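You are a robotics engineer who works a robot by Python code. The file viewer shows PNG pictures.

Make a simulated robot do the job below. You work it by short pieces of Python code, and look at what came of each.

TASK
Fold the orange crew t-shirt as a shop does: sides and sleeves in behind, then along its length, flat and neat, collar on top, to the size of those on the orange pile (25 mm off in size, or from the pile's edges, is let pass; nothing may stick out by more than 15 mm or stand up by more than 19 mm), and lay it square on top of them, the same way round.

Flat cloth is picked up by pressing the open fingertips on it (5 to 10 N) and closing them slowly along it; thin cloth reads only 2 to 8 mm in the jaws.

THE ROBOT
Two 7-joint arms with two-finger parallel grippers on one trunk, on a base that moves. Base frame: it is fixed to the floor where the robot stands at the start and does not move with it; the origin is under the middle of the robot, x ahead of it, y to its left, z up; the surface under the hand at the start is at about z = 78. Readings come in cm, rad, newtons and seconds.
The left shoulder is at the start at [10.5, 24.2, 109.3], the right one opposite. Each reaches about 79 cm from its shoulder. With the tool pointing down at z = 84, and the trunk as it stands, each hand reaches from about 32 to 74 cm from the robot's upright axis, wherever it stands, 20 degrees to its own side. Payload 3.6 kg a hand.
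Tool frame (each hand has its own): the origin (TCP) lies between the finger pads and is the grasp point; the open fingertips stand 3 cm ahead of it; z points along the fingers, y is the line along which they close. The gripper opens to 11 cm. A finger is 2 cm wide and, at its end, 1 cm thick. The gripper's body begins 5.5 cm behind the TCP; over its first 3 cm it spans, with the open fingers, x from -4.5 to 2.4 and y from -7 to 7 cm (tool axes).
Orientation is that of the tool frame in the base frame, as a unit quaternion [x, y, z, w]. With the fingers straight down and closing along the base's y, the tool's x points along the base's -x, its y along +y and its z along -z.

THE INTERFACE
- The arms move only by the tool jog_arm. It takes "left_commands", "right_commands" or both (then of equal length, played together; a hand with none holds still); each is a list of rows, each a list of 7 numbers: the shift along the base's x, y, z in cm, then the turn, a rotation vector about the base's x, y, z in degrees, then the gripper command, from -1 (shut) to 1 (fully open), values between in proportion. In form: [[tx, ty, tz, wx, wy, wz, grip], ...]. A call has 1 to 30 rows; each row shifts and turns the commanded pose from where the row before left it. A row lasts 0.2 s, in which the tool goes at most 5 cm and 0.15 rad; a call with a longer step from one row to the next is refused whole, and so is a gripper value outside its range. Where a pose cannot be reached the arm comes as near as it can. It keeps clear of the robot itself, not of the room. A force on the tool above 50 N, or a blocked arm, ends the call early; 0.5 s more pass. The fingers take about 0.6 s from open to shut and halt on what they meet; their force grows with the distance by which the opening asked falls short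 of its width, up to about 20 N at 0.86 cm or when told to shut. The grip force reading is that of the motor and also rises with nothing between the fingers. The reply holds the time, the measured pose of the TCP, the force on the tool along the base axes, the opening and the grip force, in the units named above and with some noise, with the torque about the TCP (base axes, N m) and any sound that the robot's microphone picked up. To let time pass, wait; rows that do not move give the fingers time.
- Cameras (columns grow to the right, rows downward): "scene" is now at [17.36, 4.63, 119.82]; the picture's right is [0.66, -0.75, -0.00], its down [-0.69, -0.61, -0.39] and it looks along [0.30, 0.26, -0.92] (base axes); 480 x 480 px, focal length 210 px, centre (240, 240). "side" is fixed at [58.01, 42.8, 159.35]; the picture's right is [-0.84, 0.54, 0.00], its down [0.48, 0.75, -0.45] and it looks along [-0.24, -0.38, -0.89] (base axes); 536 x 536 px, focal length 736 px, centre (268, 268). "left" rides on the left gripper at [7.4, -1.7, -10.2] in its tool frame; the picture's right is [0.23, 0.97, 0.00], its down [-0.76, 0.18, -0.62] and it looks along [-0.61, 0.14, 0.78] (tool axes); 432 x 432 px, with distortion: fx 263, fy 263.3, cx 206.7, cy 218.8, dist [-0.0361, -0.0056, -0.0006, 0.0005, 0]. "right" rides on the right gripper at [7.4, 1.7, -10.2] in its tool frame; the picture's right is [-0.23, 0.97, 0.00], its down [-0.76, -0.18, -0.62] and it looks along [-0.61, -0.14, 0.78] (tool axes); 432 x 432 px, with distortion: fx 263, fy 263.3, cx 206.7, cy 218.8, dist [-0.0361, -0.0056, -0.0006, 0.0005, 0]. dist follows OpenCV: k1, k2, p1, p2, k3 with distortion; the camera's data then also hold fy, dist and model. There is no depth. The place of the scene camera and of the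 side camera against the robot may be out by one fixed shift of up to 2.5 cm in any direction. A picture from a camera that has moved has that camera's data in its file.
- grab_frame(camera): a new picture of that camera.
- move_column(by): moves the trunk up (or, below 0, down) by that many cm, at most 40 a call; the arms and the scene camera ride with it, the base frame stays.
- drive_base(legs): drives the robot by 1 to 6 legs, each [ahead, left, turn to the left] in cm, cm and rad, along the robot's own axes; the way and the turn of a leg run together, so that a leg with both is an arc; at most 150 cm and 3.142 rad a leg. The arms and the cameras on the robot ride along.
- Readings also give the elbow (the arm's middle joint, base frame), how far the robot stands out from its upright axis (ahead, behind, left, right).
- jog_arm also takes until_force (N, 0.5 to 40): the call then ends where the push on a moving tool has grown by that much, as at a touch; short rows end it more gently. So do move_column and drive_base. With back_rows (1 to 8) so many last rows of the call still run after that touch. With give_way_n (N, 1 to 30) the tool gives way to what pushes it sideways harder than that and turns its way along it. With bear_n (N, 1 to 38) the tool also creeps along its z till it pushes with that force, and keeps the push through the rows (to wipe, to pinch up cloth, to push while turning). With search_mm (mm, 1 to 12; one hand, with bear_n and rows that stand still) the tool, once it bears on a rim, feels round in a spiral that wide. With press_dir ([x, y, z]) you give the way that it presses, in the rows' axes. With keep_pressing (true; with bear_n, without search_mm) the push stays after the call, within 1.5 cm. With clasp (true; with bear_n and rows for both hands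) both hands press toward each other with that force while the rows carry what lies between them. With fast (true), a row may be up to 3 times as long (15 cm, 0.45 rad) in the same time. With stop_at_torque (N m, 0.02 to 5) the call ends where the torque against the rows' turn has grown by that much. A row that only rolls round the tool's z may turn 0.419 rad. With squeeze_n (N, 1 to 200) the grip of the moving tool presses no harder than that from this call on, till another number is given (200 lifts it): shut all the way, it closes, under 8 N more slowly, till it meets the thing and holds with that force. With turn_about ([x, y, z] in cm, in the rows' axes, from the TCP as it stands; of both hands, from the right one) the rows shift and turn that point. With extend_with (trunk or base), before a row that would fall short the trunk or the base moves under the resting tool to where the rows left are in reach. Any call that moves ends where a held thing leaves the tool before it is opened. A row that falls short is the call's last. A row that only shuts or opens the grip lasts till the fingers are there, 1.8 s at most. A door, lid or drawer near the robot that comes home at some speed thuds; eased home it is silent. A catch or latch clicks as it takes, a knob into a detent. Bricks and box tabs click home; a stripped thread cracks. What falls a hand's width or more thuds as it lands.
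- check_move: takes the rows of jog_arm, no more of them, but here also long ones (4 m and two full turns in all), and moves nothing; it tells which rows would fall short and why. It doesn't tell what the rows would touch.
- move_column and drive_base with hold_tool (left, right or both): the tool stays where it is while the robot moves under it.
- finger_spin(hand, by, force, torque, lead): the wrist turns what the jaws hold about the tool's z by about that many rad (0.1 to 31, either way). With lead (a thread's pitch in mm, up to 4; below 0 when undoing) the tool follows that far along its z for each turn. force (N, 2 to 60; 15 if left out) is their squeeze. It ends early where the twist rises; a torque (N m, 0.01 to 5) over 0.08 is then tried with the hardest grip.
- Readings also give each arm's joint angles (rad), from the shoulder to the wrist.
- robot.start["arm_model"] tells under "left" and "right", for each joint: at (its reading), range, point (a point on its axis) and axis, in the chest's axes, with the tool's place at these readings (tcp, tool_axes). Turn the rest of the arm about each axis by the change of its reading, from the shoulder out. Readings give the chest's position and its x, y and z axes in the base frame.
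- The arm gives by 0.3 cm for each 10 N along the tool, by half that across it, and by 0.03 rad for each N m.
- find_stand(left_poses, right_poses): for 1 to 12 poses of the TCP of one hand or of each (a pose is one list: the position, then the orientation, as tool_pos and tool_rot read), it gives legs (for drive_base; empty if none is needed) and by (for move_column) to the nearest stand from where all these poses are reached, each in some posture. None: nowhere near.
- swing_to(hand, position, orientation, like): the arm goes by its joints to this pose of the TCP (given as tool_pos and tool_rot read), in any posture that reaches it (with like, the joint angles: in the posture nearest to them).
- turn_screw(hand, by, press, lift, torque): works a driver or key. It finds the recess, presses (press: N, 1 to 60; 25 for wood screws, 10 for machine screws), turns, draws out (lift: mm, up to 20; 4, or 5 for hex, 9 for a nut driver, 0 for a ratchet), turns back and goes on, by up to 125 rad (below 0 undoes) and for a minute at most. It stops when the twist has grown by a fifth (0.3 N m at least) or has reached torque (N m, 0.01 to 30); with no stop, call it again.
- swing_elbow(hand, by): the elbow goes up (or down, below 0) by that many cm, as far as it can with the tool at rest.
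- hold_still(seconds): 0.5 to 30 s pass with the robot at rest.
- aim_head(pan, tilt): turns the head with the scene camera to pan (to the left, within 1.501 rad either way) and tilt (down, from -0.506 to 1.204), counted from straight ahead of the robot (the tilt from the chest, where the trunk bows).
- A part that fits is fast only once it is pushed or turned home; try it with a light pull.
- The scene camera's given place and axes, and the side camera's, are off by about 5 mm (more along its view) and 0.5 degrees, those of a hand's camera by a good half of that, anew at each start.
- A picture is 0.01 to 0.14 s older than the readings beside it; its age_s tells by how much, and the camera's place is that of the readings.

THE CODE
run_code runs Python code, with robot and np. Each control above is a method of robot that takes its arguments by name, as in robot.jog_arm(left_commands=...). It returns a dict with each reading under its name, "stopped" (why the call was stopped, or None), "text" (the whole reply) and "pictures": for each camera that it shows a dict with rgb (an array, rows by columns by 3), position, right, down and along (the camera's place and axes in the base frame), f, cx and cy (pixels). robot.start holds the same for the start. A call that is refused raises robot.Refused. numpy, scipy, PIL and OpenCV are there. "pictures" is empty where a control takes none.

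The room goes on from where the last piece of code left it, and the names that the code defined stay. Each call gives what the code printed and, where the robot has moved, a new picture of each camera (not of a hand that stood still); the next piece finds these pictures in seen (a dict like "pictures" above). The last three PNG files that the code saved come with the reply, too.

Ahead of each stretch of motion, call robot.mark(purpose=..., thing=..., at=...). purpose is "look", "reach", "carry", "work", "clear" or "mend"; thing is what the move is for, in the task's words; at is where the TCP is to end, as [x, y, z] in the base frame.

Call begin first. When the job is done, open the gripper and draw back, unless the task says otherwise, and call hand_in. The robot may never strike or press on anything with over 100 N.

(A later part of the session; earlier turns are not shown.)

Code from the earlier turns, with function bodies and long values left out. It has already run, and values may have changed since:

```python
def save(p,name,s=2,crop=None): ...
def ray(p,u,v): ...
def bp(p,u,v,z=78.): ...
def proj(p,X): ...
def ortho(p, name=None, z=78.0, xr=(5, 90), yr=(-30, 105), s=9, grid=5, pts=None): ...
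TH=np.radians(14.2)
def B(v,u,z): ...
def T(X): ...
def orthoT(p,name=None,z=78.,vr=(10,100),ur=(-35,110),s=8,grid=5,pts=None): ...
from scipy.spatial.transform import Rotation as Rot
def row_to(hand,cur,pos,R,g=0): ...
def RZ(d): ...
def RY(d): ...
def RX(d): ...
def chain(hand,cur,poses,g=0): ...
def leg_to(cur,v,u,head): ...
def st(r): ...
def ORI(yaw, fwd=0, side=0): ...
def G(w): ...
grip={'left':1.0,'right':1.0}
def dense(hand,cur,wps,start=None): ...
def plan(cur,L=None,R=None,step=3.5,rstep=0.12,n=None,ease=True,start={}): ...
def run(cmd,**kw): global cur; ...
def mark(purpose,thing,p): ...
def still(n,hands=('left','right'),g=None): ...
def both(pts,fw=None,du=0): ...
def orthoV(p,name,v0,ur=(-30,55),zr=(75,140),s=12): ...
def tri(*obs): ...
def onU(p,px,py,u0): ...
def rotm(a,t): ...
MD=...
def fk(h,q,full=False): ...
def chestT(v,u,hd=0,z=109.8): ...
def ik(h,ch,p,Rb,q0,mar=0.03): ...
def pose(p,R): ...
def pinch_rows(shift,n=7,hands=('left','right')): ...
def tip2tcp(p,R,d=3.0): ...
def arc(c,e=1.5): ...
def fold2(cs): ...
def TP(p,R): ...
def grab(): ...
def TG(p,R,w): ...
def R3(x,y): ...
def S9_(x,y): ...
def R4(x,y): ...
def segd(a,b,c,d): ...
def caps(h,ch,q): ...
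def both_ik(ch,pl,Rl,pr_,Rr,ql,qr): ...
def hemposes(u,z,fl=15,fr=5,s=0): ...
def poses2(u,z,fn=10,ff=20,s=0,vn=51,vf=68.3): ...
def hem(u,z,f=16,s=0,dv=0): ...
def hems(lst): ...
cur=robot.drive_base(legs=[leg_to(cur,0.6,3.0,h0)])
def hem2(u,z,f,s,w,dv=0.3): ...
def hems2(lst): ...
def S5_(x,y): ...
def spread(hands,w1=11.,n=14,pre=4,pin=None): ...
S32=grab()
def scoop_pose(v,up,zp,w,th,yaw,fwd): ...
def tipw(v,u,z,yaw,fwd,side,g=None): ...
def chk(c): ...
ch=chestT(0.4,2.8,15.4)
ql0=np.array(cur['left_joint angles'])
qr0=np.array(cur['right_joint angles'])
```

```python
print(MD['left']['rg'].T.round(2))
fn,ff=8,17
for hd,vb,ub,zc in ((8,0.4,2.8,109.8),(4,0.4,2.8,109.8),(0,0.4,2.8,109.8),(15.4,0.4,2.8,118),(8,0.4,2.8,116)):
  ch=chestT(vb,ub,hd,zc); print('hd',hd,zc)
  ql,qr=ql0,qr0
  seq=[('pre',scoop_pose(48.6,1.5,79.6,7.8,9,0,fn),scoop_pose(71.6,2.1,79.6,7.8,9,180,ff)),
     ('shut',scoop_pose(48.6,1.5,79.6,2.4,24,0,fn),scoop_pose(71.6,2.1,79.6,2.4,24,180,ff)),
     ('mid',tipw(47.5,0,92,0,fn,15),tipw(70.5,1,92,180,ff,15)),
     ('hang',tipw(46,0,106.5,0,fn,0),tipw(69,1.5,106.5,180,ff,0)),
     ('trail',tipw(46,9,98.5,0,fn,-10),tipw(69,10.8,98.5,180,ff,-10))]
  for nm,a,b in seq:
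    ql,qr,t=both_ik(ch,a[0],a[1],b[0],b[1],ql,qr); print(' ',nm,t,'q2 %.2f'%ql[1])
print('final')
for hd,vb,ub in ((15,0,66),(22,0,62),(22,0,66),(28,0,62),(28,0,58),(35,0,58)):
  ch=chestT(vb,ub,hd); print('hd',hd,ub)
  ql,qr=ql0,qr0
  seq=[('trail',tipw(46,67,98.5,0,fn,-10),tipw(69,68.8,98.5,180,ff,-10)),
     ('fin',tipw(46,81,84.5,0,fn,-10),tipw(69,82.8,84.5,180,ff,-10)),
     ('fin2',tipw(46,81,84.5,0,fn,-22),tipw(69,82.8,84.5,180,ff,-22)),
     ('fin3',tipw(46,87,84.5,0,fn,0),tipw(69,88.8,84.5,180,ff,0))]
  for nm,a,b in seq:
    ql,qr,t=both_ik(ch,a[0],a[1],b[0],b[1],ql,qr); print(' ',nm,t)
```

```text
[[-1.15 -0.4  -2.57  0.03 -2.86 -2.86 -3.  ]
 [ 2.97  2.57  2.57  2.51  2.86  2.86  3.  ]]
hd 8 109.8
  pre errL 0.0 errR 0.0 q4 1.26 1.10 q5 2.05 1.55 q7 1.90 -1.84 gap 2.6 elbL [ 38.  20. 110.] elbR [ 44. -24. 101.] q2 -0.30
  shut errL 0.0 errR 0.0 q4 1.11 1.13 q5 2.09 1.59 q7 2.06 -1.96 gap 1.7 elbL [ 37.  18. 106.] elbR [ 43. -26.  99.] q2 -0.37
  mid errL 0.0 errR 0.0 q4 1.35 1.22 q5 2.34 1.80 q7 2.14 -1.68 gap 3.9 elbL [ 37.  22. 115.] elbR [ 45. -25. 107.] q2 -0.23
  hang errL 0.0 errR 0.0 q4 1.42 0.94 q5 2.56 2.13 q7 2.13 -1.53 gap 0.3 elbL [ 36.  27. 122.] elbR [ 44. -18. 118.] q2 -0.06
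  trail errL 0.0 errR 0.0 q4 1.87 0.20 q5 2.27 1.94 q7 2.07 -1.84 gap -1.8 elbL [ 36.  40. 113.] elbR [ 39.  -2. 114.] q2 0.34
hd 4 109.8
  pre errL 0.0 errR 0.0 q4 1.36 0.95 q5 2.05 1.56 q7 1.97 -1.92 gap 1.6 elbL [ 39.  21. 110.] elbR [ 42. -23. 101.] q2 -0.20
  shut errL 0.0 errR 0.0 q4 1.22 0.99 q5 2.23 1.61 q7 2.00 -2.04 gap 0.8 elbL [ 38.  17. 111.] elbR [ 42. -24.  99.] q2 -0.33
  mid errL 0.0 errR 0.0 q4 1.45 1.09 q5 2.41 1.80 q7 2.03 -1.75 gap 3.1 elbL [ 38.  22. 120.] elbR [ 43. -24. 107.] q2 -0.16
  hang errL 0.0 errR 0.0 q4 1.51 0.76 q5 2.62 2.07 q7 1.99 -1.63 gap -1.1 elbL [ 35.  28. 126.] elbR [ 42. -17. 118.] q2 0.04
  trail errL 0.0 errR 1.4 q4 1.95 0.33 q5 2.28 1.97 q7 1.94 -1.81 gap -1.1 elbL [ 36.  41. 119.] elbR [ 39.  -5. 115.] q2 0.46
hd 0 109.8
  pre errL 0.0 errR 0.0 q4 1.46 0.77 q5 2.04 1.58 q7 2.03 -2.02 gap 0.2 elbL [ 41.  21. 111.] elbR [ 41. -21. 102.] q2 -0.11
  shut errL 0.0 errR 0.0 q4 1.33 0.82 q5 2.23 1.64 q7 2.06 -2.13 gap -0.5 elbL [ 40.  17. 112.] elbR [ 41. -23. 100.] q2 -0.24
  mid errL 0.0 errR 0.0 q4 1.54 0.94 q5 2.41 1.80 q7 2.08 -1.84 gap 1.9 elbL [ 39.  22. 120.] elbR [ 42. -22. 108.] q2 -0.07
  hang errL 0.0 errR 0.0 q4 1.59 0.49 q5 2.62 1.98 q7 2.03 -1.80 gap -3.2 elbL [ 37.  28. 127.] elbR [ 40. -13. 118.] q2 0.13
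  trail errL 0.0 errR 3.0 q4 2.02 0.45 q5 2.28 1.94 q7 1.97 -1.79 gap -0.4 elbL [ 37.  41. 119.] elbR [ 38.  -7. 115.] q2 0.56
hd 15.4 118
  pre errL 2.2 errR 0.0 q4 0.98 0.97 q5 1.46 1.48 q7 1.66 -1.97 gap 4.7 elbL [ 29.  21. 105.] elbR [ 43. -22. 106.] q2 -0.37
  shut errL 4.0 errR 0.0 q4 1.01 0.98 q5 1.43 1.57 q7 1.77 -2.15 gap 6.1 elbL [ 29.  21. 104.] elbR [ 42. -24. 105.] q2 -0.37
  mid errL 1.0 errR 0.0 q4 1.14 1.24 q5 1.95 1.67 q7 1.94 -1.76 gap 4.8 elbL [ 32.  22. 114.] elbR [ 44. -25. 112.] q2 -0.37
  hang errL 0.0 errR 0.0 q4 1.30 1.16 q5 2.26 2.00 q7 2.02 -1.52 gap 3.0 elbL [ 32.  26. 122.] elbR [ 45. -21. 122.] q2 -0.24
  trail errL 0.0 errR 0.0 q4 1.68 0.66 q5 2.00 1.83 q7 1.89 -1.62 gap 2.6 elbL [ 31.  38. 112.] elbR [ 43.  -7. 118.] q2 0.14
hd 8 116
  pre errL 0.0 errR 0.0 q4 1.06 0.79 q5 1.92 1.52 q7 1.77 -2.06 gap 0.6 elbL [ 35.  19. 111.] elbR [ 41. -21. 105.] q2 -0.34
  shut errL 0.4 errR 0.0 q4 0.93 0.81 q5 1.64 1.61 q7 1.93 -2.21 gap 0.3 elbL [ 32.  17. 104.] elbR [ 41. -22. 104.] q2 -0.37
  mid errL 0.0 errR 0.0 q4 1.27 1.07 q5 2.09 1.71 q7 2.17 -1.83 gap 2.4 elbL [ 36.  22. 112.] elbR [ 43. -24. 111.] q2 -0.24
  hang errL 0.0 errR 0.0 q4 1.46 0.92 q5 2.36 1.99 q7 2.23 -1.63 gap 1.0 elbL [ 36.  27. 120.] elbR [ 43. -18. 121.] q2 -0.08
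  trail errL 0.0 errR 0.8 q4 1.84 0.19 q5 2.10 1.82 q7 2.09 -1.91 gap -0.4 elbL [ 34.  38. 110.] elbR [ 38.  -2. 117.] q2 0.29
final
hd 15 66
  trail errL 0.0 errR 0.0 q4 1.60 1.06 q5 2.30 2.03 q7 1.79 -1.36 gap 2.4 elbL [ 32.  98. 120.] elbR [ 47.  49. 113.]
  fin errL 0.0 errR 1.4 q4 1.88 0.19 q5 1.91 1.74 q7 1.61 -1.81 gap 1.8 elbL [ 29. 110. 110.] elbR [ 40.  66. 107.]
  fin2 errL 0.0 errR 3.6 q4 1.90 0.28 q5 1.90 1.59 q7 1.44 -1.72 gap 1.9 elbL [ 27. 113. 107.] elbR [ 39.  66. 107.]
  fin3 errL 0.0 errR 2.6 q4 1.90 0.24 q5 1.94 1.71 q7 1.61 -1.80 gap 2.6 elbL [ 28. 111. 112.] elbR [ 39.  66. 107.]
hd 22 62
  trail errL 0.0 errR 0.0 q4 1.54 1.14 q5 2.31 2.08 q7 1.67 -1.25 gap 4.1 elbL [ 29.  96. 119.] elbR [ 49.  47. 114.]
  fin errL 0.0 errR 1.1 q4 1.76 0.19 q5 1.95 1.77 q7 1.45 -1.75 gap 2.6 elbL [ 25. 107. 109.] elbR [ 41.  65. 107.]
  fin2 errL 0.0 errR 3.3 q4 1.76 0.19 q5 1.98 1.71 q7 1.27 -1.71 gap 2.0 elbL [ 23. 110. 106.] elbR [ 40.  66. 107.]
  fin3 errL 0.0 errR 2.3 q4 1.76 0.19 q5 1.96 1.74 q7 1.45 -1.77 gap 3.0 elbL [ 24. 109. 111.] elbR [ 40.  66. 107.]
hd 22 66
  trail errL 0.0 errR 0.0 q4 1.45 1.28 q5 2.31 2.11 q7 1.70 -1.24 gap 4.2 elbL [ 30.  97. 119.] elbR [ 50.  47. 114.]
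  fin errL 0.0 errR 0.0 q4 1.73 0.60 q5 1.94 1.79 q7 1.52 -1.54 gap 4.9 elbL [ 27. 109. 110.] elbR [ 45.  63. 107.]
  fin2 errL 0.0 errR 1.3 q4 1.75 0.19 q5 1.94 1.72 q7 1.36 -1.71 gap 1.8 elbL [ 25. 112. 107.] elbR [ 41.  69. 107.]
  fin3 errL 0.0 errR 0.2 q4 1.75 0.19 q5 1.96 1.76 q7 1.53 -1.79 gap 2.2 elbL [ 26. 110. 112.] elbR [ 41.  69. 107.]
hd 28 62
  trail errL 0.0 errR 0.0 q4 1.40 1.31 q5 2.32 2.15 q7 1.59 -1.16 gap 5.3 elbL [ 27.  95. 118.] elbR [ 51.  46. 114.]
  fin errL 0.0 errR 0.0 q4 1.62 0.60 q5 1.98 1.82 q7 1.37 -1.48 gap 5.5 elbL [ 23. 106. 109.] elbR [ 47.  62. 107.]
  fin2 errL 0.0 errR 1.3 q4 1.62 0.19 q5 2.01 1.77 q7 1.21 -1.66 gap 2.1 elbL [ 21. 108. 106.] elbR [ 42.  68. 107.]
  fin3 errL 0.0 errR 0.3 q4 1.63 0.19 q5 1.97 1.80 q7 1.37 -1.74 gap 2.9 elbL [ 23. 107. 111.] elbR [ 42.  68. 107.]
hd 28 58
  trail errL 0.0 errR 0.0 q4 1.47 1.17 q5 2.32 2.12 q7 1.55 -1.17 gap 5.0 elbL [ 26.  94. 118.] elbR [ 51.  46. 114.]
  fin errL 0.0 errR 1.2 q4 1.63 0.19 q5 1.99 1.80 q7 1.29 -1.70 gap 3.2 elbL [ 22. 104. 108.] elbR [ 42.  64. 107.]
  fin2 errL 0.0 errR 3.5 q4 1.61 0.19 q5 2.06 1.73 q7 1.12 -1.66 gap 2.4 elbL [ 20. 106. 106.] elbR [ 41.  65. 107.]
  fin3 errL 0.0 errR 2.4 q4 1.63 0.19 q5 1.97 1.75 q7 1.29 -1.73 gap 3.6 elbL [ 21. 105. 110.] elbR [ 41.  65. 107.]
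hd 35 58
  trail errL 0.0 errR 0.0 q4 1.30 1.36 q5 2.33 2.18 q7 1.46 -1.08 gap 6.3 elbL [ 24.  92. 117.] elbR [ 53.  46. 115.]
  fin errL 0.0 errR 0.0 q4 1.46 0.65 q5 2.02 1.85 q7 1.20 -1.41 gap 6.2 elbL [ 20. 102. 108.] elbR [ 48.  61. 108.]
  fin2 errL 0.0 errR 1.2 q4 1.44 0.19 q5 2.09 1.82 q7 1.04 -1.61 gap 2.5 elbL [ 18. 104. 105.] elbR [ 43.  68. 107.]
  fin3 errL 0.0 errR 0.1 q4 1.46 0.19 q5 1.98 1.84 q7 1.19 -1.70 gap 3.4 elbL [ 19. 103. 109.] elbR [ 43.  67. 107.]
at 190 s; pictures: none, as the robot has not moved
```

```python
p=S32['scene']
for (a,b,z) in ((0,407,0),(40,368,0),(0,25,78.2),(42,95,78.2)):
    print((a,b),T(bp(p,a,b,z)).round(1))
save(p,'a_scene.png',4,crop=(0,0,240,480//1))
import collections
qlf=np.array([1.9,0.1,-1.6,1.45,2.2,-1.7,1.3]); 
for hd,vb,ub in ((35,0,58),(40,0,56),(40,0,59),(45,0,54),(45,0,57),(50,0,53),(50,0,56)):
  ch=chestT(vb,ub,hd); print('hd',hd,ub)
  ql,qr=ql0,qr0
  seq=[('trail',tipw(46,67,98.5,0,fn,-10),tipw(69,68.8,98.5,180,ff,-10)),
     ('fin',tipw(46,81,84.5,0,fn,-12),tipw(69,82.8,84.5,180,ff,-12)),
     ('fin3',tipw(46,87,84.5,0,fn,0),tipw(69,88.8,84.5,180,ff,0))]
  for nm,a,b in seq:
    ql,qr,t=both_ik(ch,a[0],a[1],b[0],b[1],ql,qr); print(' ',nm,t,'q2 %.2f'%ql[1])
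```

```text
(0, 407) [ -1.7 115.7  -0. ]
(40, 368) [ 15.5 111.5   0. ]
(0, 25) [627.1 837.6  78.2]
(42, 95) [153.3 189.2  78.2]
hd 35 58
  trail errL 0.0 errR 0.0 q4 1.30 1.36 q5 2.33 2.18 q7 1.46 -1.08 gap 6.3 elbL [ 24.  92. 117.] elbR [ 53.  46. 115.] q2 -0.22
  fin errL 0.0 errR 0.0 q4 1.46 0.57 q5 2.03 1.86 q7 1.17 -1.44 gap 5.7 elbL [ 19. 102. 107.] elbR [ 47.  63. 108.] q2 0.13
  fin3 errL 0.0 errR 0.1 q4 1.46 0.20 q5 1.99 1.84 q7 1.19 -1.70 gap 3.5 elbL [ 19. 103. 109.] elbR [ 43.  67. 107.] q2 0.15
hd 40 56
  trail errL 0.0 errR 0.0 q4 1.20 1.41 q5 2.34 2.21 q7 1.36 -1.03 gap 6.9 elbL [ 21.  90. 117.] elbR [ 54.  45. 115.] q2 -0.30
  fin errL 0.0 errR 0.0 q4 1.32 0.69 q5 2.05 1.88 q7 1.06 -1.36 gap 6.5 elbL [ 18.  99. 107.] elbR [ 49.  62. 108.] q2 0.02
  fin3 errL 0.0 errR 0.0 q4 1.31 0.48 q5 2.00 1.82 q7 1.07 -1.51 gap 5.6 elbL [ 17. 100. 109.] elbR [ 47.  64. 108.] q2 0.04
hd 40 59
  trail errL 0.0 errR 0.0 q4 1.16 1.51 q5 2.40 2.22 q7 1.33 -1.02 gap 6.8 elbL [ 22.  90. 119.] elbR [ 54.  45. 114.] q2 -0.37
  fin errL 0.0 errR 0.0 q4 1.33 0.93 q5 2.10 1.87 q7 1.07 -1.25 gap 7.5 elbL [ 19. 101. 109.] elbR [ 52.  61. 108.] q2 -0.04
  fin3 errL 0.0 errR 0.0 q4 1.33 0.81 q5 2.06 1.78 q7 1.09 -1.35 gap 7.1 elbL [ 18. 101. 111.] elbR [ 50.  63. 107.] q2 -0.02
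hd 45 54
  trail errL 0.2 errR 0.0 q4 1.10 1.46 q5 2.43 2.23 q7 1.20 -0.98 gap 7.4 elbL [ 19.  87. 118.] elbR [ 55.  45. 115.] q2 -0.37
  fin errL 0.0 errR 0.0 q4 1.16 0.77 q5 2.17 1.89 q7 0.88 -1.29 gap 7.2 elbL [ 16.  96. 109.] elbR [ 51.  61. 108.] q2 -0.10
  fin3 errL 0.0 errR 0.0 q4 1.14 0.61 q5 2.09 1.81 q7 0.89 -1.42 gap 6.5 elbL [ 16.  96. 110.] elbR [ 49.  63. 108.] q2 -0.09
hd 45 57
  trail errL 1.5 errR 0.0 q4 1.18 1.55 q5 2.39 2.24 q7 1.24 -0.97 gap 8.4 elbL [ 19.  90. 119.] elbR [ 55.  45. 114.] q2 -0.37
  fin errL 0.0 errR 0.0 q4 1.18 0.99 q5 2.17 1.89 q7 0.93 -1.20 gap 7.9 elbL [ 17.  98. 109.] elbR [ 53.  60. 108.] q2 -0.15
  fin3 errL 0.0 errR 0.0 q4 1.17 0.89 q5 2.10 1.78 q7 0.95 -1.30 gap 7.6 elbL [ 17.  98. 111.] elbR [ 52.  62. 107.] q2 -0.13
hd 50 53
  trail errL 2.2 errR 0.0 q4 1.15 1.53 q5 2.39 2.25 q7 1.12 -0.93 gap 9.5 elbL [ 16.  88. 118.] elbR [ 56.  45. 114.] q2 -0.37
  fin errL 0.0 errR 0.0 q4 0.97 0.92 q5 2.23 1.90 q7 0.75 -1.21 gap 7.9 elbL [ 15.  92. 109.] elbR [ 53.  60. 108.] q2 -0.24
  fin3 errL 0.0 errR 0.0 q4 0.95 0.80 q5 2.14 1.80 q7 0.75 -1.32 gap 7.5 elbL [ 15.  93. 110.] elbR [ 51.  62. 108.] q2 -0.24
hd 50 56
  trail errL 3.4 errR 0.0 q4 1.23 1.62 q5 2.35 2.26 q7 1.16 -0.92 gap 10.4 elbL [ 16.  91. 119.] elbR [ 56.  45. 114.] q2 -0.37
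  fin errL 0.0 errR 0.0 q4 1.01 1.10 q5 2.23 1.89 q7 0.81 -1.13 gap 8.3 elbL [ 16.  94. 109.] elbR [ 54.  60. 108.] q2 -0.28
  fin3 errL 0.0 errR 0.0 q4 0.99 1.01 q5 2.15 1.78 q7 0.82 -1.23 gap 8.1 elbL [ 15.  95. 111.] elbR [ 53.  61. 107.] q2 -0.27
at 190 s; pictures: a_scene.png
```

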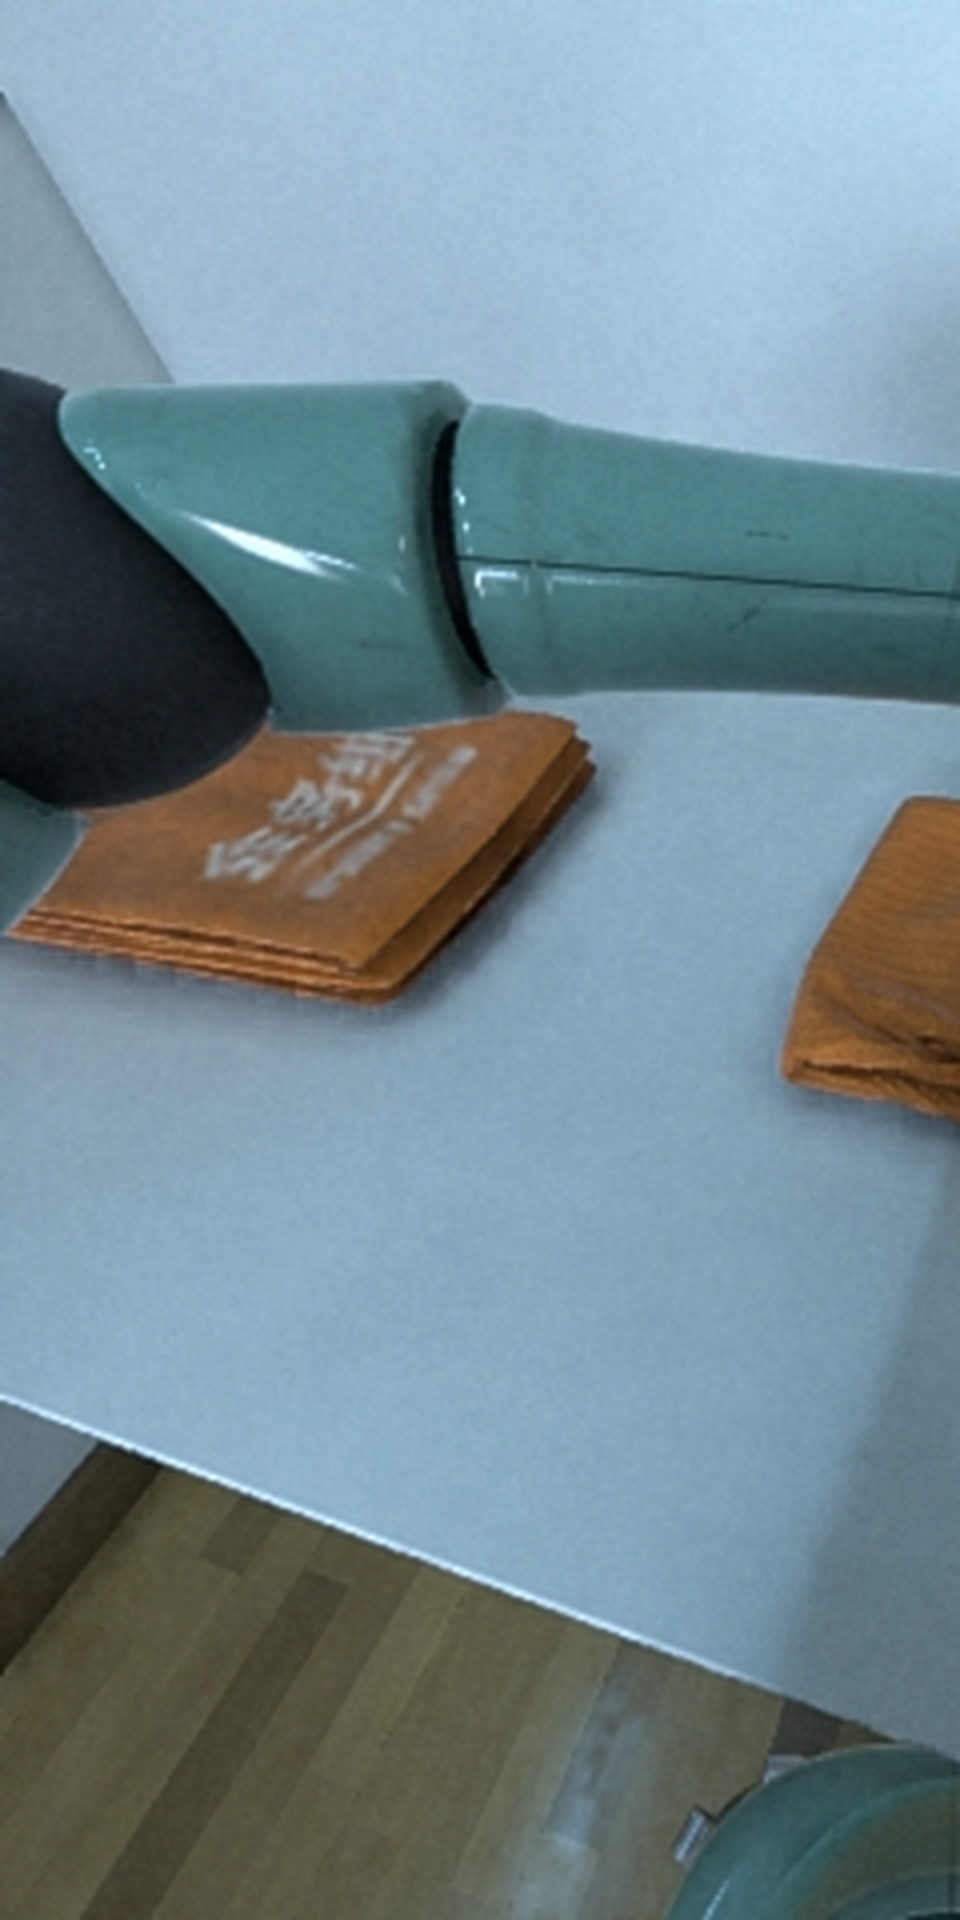

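```python
def basevu(c=None):
    c=c or cur; x,y,h=c['robot x, y, heading']; p=T(np.array([x,y,0.])); return p[0],p[1],np.degrees(h)-np.degrees(TH) if TH<1 else np.degrees(h)-TH
print(TH,basevu())
def remap(wp,stand):
    v0,u0,h0=basevu(); v1,u1,h1=stand; Rz=RZ(h0-h1)
    p=Rz.apply(np.array(wp[0])-[v1,u1,0])+[v0,u0,0]
    return (p,Rz*wp[1])+tuple(wp[2:])
def longrows(L,R):
    c={}
    for h,W in (('left',L),('right',R)):
        if not W: continue
        p=T(np.array(cur[h+'_tool_pos'])); r=Rot.from_quat(cur[h+'_tool_rot']); rows=[]
        for w in W:
            rows.append([float(x) for x in list(B(*(np.array(w[0])-p)))+list(np.degrees((w[1]*r.inv()).as_rotvec()))+[grip[h]]]); p=np.array(w[0]); r=w[1]
        c[h+'_commands']=rows
    return c
def seqA(fn,ff,ut=6):
    return [(scoop_pose(48.6,1.5,79.6,7.8,9,0,fn),scoop_pose(71.6,2.1,79.6,7.8,9,180,ff)),
     (scoop_pose(48.6,1.5,79.6,2.4,24,0,fn),scoop_pose(71.6,2.1,79.6,2.4,24,180,ff)),
     (tipw(47.5,-1,92,0,fn,15),tipw(70.5,-0.3,92,180,ff,15)),
     (tipw(46.5,-2,106.5,0,fn,2),tipw(69.5,-1.2,106.5,180,ff,2)),
     (tipw(46.5,ut,98.5,0,fn,-8),tipw(69.5,ut+0.8,98.5,180,ff,-8))]
for hd in (10,8.5,7,5):
  for fn,ff in ((8,18),(5,21)):
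    s=seqA(fn,ff); stand=(0.4,2.8,hd)
    print(hd,fn,ff,chk(longrows([remap(a,stand) for a,b in s],[remap(b,stand) for a,b in s])))
```

```text
0.24783675378319478 (np.float64(0.3620375672776752), np.float64(2.7760095100484907), np.float64(15.421918008263564))
10 8 18 every row is in reach
10 5 21 every row is in reach
8.5 8 18 every row is in reach
8.5 5 21 every row is in reach
7 8 18 every row is in reach
7 5 21 every row is in reach
5 8 18 every row is in reach
5 5 21 every row is in reach
at 190 s; pictures: scene, side
```

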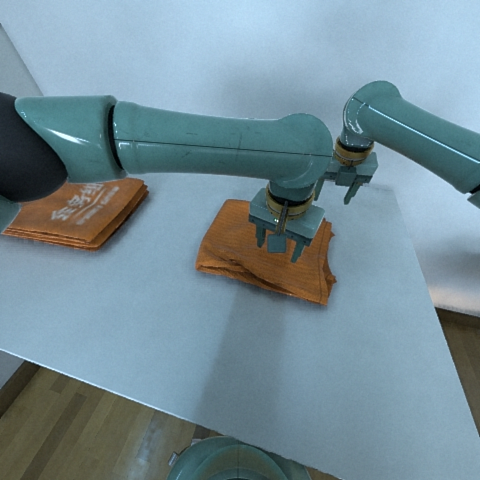

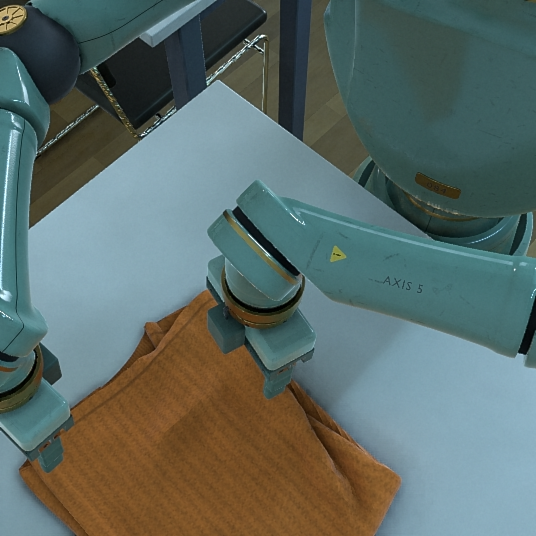

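```python
for hd in (15.42,13,11.5):
  for fn,ff in ((8,18),(14,20)):
    s=seqA(fn,ff); stand=(0.36,2.78,hd)
    print(hd,fn,ff,chk(longrows([remap(a,stand) for a,b in s],[remap(b,stand) for a,b in s])))
fn,ff=8,18
seqF=[(tipw(46.5,67,98.5,0,fn,-8),tipw(69.5,68.8,98.5,180,ff,-8)),
     (tipw(46,81,84.5,0,fn,-15),tipw(69,82.8,84.5,180,ff,-15)),
     (tipw(46,87,84.5,0,fn,0),tipw(69,88.8,84.5,180,ff,0))]
for stand in ((-1.5,56,42),(-1.5,58,40),(-1.5,57,44)):
    print(stand,chk(longrows([remap(a,stand) for a,b in seqF],[remap(b,stand) for a,b in seqF])))
```

```text
15.42 8 18 left hand would fall short: row 1, 2, 3 (row 1: joint 2 at its end (1 is at the shoulder); short by 0.8 cm and 0.017 rad; another posture of the arm reaches the last pose; with extend_with the robot looks for a place from which the rows are in reach)
15.42 14 20 left hand would fall short: row 2, 3 (row 2: joint 2 at its end (1 is at the shoulder); short by 1.8 cm and 0.227 rad; another posture of the arm reaches the last pose; with extend_with the robot looks for a place from which the rows are in reach)
13 8 18 left hand would fall short: row 2, 3 (row 2: joint 2 at its end (1 is at the shoulder); short by 1.1 cm and 0.157 rad; another posture of the arm reaches the last pose; with extend_with the robot looks for a place from which the rows are in reach)
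13 14 20 left hand would fall short: row 2 (row 2: joint 2 at its end (1 is at the shoulder); short by 0.3 cm and 0.07 rad; another posture of the arm reaches the last pose; with extend_with the robot looks for a place from which the rows are in reach)
11.5 8 18 left hand would fall short: row 2 (row 2: joint 2 at its end (1 is at the shoulder); short by 0.5 cm and 0.07 rad; another posture of the arm reaches the last pose; with extend_with the robot looks for a place from which the rows are in reach)
11.5 14 20 every row is in reach
(-1.5, 56, 42) left hand would fall short: row 1 (row 1: joint 2 at its end (1 is at the shoulder); short by 0.8 cm and 0.017 rad; another posture of the arm reaches the last pose; with extend_with the robot looks for a place from which the rows are in reach)
(-1.5, 58, 40) left hand would fall short: row 1 (row 1: joint 2 at its end (1 is at the shoulder); short by 0.6 cm and 0.0 rad; another posture of the arm reaches the last pose; with extend_with the robot looks for a place from which the rows are in reach)
(-1.5, 57, 44) left hand would fall short: row 1, 2 (row 1: joint 2 at its end (1 is at the shoulder); short by 3.7 cm and 0.052 rad; another posture of the arm reaches the last pose; with extend_with the robot looks for a place from which the rows are in reach)
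at 190 s; pictures: scene, side
```

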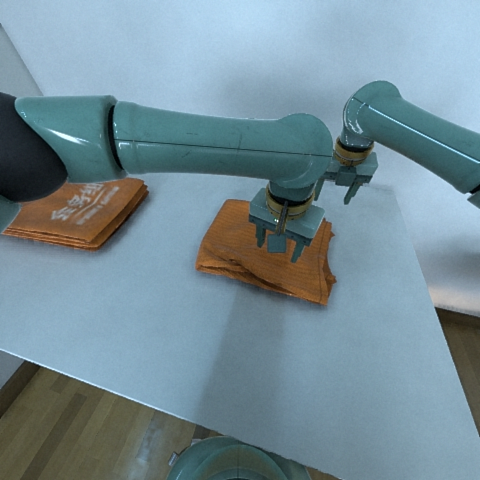

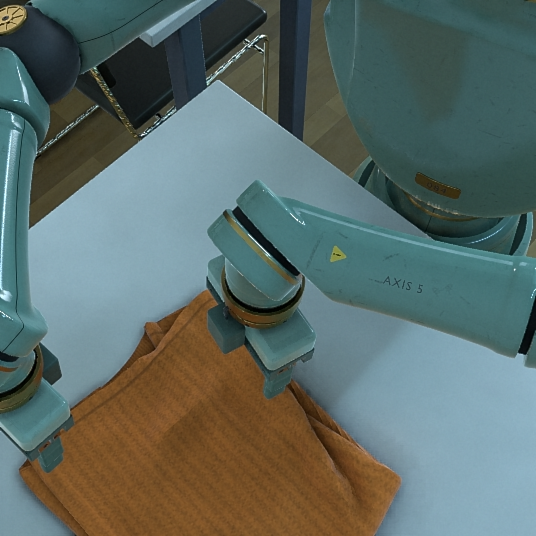

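```python
fn,ff=8,18
mark('reach','orange t-shirt, collar end of the folded packet',(48.6,-2.7,84.5))
leg=leg_to(cur,0.3,2.8,TH+np.radians(8)); print(leg)
cur=robot.drive_base(legs=[leg],hold_tool='right'); st(cur)
L=[scoop_pose(48.6,1.5,82.1,7.6,10,0,fn)]; R=[scoop_pose(71.6,2.1,82.3,7.6,10,180,ff)]
c=plan(cur,L=L,R=R,step=2.5); t=chk(c); print(t)
if t.startswith('every'):
    run(c)
    S33=grab()
    orthoT(S33['left'],'a_l.png',79.3,(42,60),(-12,12),36,2)
    orthoT(S33['right'],'a_r.png',79.3,(60,78),(-12,12),36,2)
```

```text
[-0.05591581962971343, 0.03610839392443326, -0.12953690605725887]
t 191.4 stopped None base vu [-0.2  2.7] head 8.0 chest [  8.7   3.9 109.8] travel [-21.1, 55.2]
  left [50.43  1.34 91.32] F [-0.3  0.1  0. ] w 5.89 gf 0.0 q [ 1.96 -0.03 -1.71  1.44  2.15 -1.68  1.44] elb [ 38.  29. 113.]
  right [70.53 -2.17 91.21] F [ 0.1 -0.1 -0.1] w 5.93 gf 0.1 q [ 1.7   0.24 -1.28  0.93  1.83 -1.95 -1.76] elb [ 45. -20. 107.]
every row is in reach
t 193.0 stopped None base vu [-0.2  2.7] head 8.0 chest [  8.7   3.9 109.8] travel [-21.1, 55.2]
  left [48.15 -2.73 84.37] F [-0.5  0.1  0.2] w 7.49 gf 0.1 q [ 1.93 -0.3  -1.92  1.28  2.13 -1.66  1.92] elb [ 38.  20. 112.]
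  right [70.59 -2.14 84.51] F [0.3 0.4 0. ] w 7.52 gf 0.1 q [ 1.5   0.39 -1.23  1.17  1.56 -1.56 -1.79] elb [ 44. -25. 101.]
at 193 s; pictures: scene, right, left, side, a_l.png, a_r.png
```

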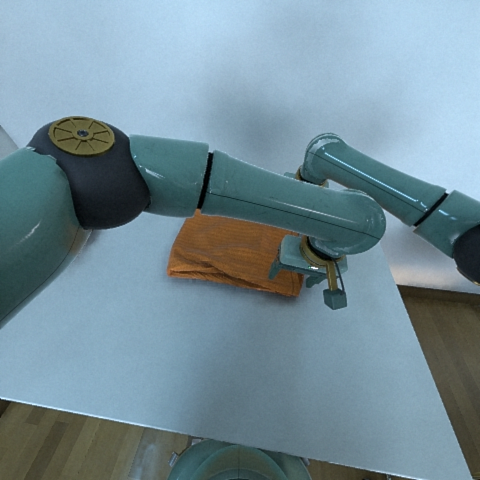

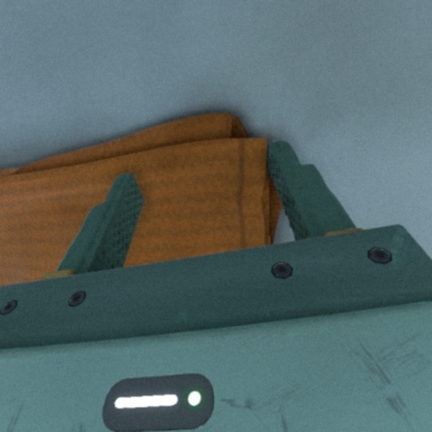

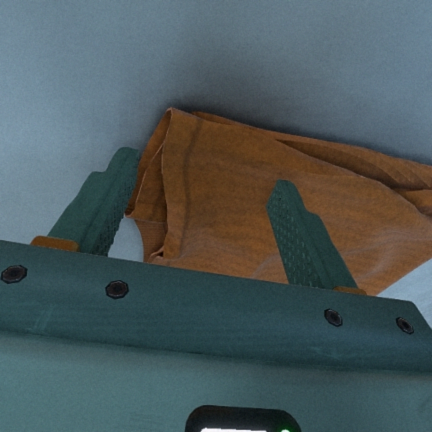

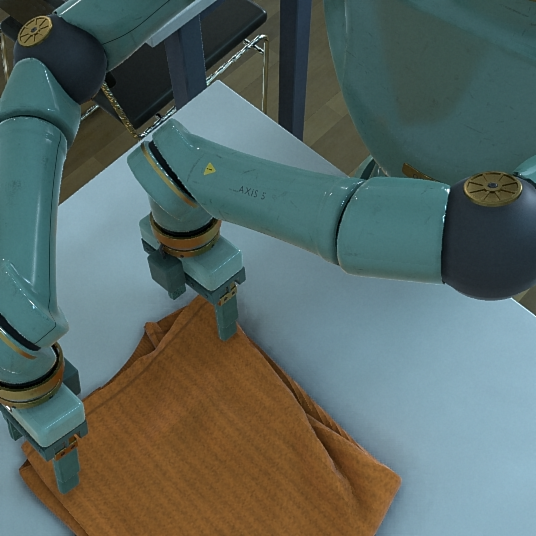

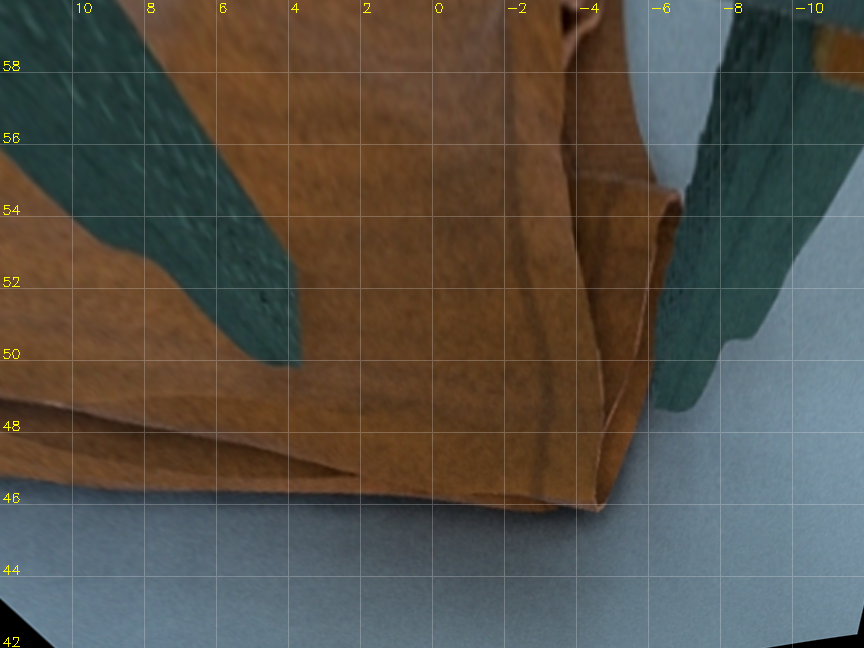

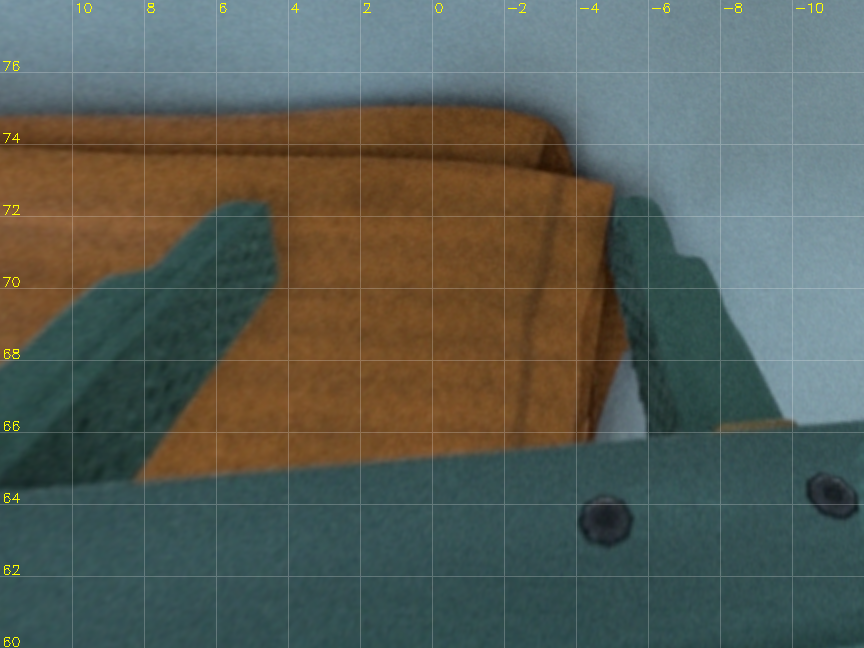

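```python
mark('reach','orange t-shirt, collar end of the folded packet',(48.2,-2.9,82.0))
L=[scoop_pose(48.6,1.5,80.1,8.0,9,0,fn)]; R=[scoop_pose(71.7,2.1,80.25,8.0,9,180,ff)]
c=plan(cur,L=L,R=R,n=4); t=chk(c); print(t)
def tq(): 
    for h in ('left','right'): print(h,'F',T(np.array(cur[h+'_wrist_force'])).round(2),'tq',T(np.array(cur[h+'_ft_torque'])).round(3))
def edges(h):
    R=Rot.from_quat(cur[h+'_tool_rot']); p=T(np.array(cur[h+'_tool_pos'])); z=T(R.apply([0,0,1])); y=T(R.apply([0,1,0])); y=y*np.sign(y[1]); w=cur[h+'_grip_width']
    C=p+3*z; print(h,'inner',(C+y*w/2).round(2),'outer in',(C-y*w/2).round(2),'outer out',(C-y*(w/2+1)).round(2),'th %.1f'%np.degrees(np.arcsin(y[2])))
tq()
if t.startswith('every'):
    run(c); tq()
    run(still(5),bear_n=4); tq(); edges('left'); edges('right')
```

```text
every row is in reach
left F [-0.48  0.12  0.2 ] tq [-0.032 -0.044 -0.01 ]
right F [0.32 0.44 0.  ] tq [-0.061  0.046 -0.02 ]
t 194.5 stopped None base vu [-0.2  2.7] head 8.0 chest [  8.7   3.9 109.8] travel [-21.1, 55.2]
  left [48.17 -2.94 82.43] F [ 0.3 -0.2  0.6] w 8.09 gf 0.0 q [ 1.89 -0.3  -1.94  1.27  2.07 -1.61  1.91] elb [ 38.  20. 110.]
  right [70.82 -2.3  82.39] F [ 0.3  0.2 -0.3] w 7.9 gf 0.0 q [ 1.47  0.38 -1.24  1.13  1.51 -1.53 -1.82] elb [ 43. -25. 100.]
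left F [ 0.27 -0.17  0.6 ] tq [0.005 0.019 0.   ]
right F [ 0.27  0.24 -0.3 ] tq [-0.024  0.027 -0.02 ]
t 195.7 stopped None base vu [-0.2  2.7] head 8.0 chest [  8.6   3.9 109.8] travel [-21.1, 55.2]
  left [48.14 -2.88 82.16] F [-0.6  0.1  4.3] w 8.06 gf 0.1 q [ 1.88 -0.3  -1.94  1.27  2.06 -1.61  1.9 ] elb [ 38.  21. 110.]
  right [70.89 -2.22 82.17] F [-0.5  0.3  3.6] w 7.9 gf 0.1 q [ 1.47  0.37 -1.24  1.12  1.51 -1.52 -1.83] elb [ 43. -24. 100.]
left F [-0.58  0.15  4.3 ] tq [-0.058  0.015 -0.04 ]
right F [-0.53  0.34  3.6 ] tq [-0.165  0.124 -0.04 ]
left inner [48.56  1.56 79.83] outer in [48.58 -6.41 78.61] outer out [48.59 -7.4  78.46] th 8.7
right inner [71.83  2.12 79.95] outer in [71.83 -5.69 78.75] outer out [71.83 -6.68 78.6 ] th 8.7
at 196 s; pictures: scene, right, left, side
```

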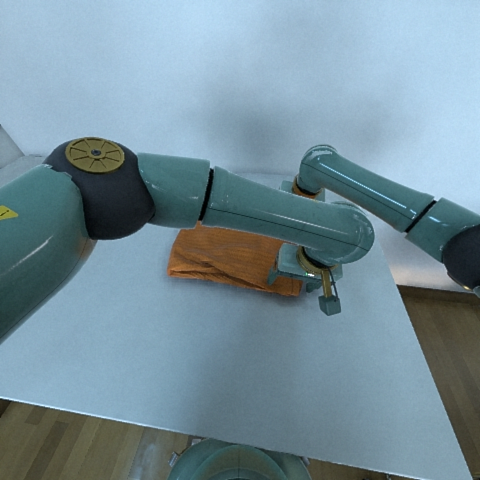

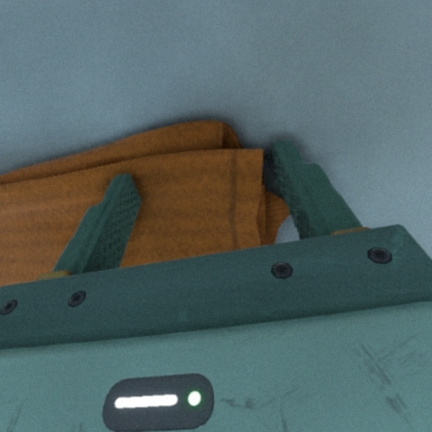

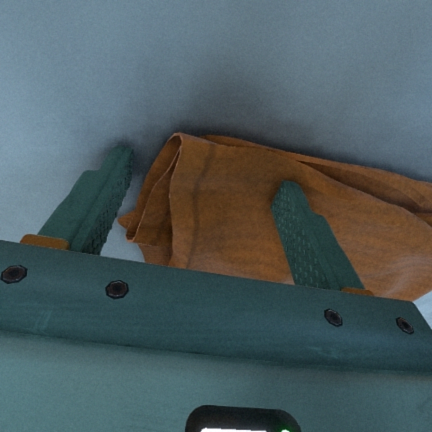

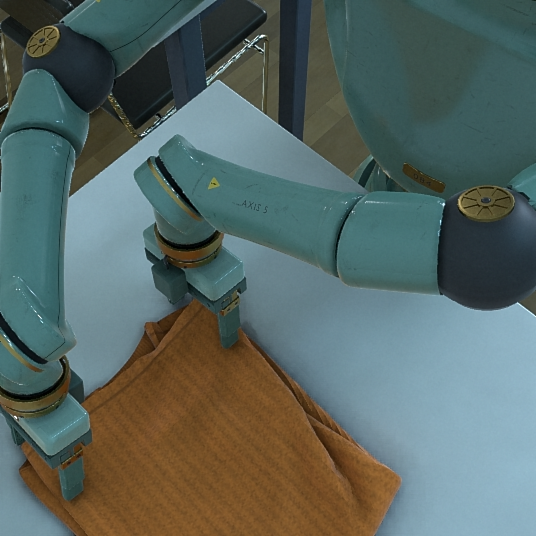

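```python
def rows_from(W,h):
    rows=[]
    for a,b in zip(W[:-1],W[1:]):
        rows.append([float(x) for x in list(B(*(np.array(b[0])-np.array(a[0]))))+list(np.degrees((b[1]*a[1].inv()).as_rotvec()))+[b[2]]])
    return rows
ws=np.linspace(8.0,2.4,13); t_=1.36
c={}
for h,v,up,yaw,f in (('left',48.6,1.55,0,fn),('right',71.8,2.1,180,ff)):
    W=[scoop_pose(v,up,79.8,w,np.degrees(np.arcsin(t_/(w+1))),yaw,f) for w in ws]
    rows=rows_from(W,h)+[[0,0,0,0,0,0,G(1.6)],[0,0,0,0,0,0,G(0.7)],[0,0,0,0,0,0,-1],[0,0,0,0,0,0,-1]]
    c[h+'_commands']=rows
t=chk(c); print(t)
if t.startswith('every'):
    mark('reach','orange t-shirt, collar end of the folded packet',(48.2,-0.8,82.1))
    run(c,bear_n=4,squeeze_n=10); tq(); edges('left'); edges('right')
    S34=grab(); save(S34['left'],'a_left.png',2.4); save(S34['right'],'a_right.png',2.4)
```

```text
every row is in reach
t 200.7 stopped None base vu [-0.2  2.7] head 8.0 chest [  8.7   3.9 109.8] travel [-21.1, 55.2]
  left [48.23 -0.72 81.94] F [ 0.7 -0.5  4.6] w 1.6 gf 8.3 q [ 1.9  -0.42 -2.06  1.13  2.23 -1.84  1.94] elb [ 36.  17. 110.]
  right [70.96  0.   81.98] F [-0.2  0.5  4.1] w 1.29 gf 8.7 q [ 1.39  0.4  -1.13  1.13  1.55 -1.32 -1.95] elb [ 43. -26.  98.]
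left F [ 0.7  -0.49  4.6 ] tq [ 0.092 -0.003  0.   ]
right F [-0.19  0.46  4.1 ] tq [ 0.017  0.068 -0.03 ]
left inner [48.65  1.21 79.55] outer in [48.65 -0.25 78.9 ] outer out [48.65 -1.17 78.5 ] th 23.8
right inner [71.88  1.75 79.63] outer in [71.87  0.57 79.11] outer out [71.87 -0.34 78.7 ] th 24.0
at 201 s; pictures: scene, right, left, side, a_left.png, a_right.png
```

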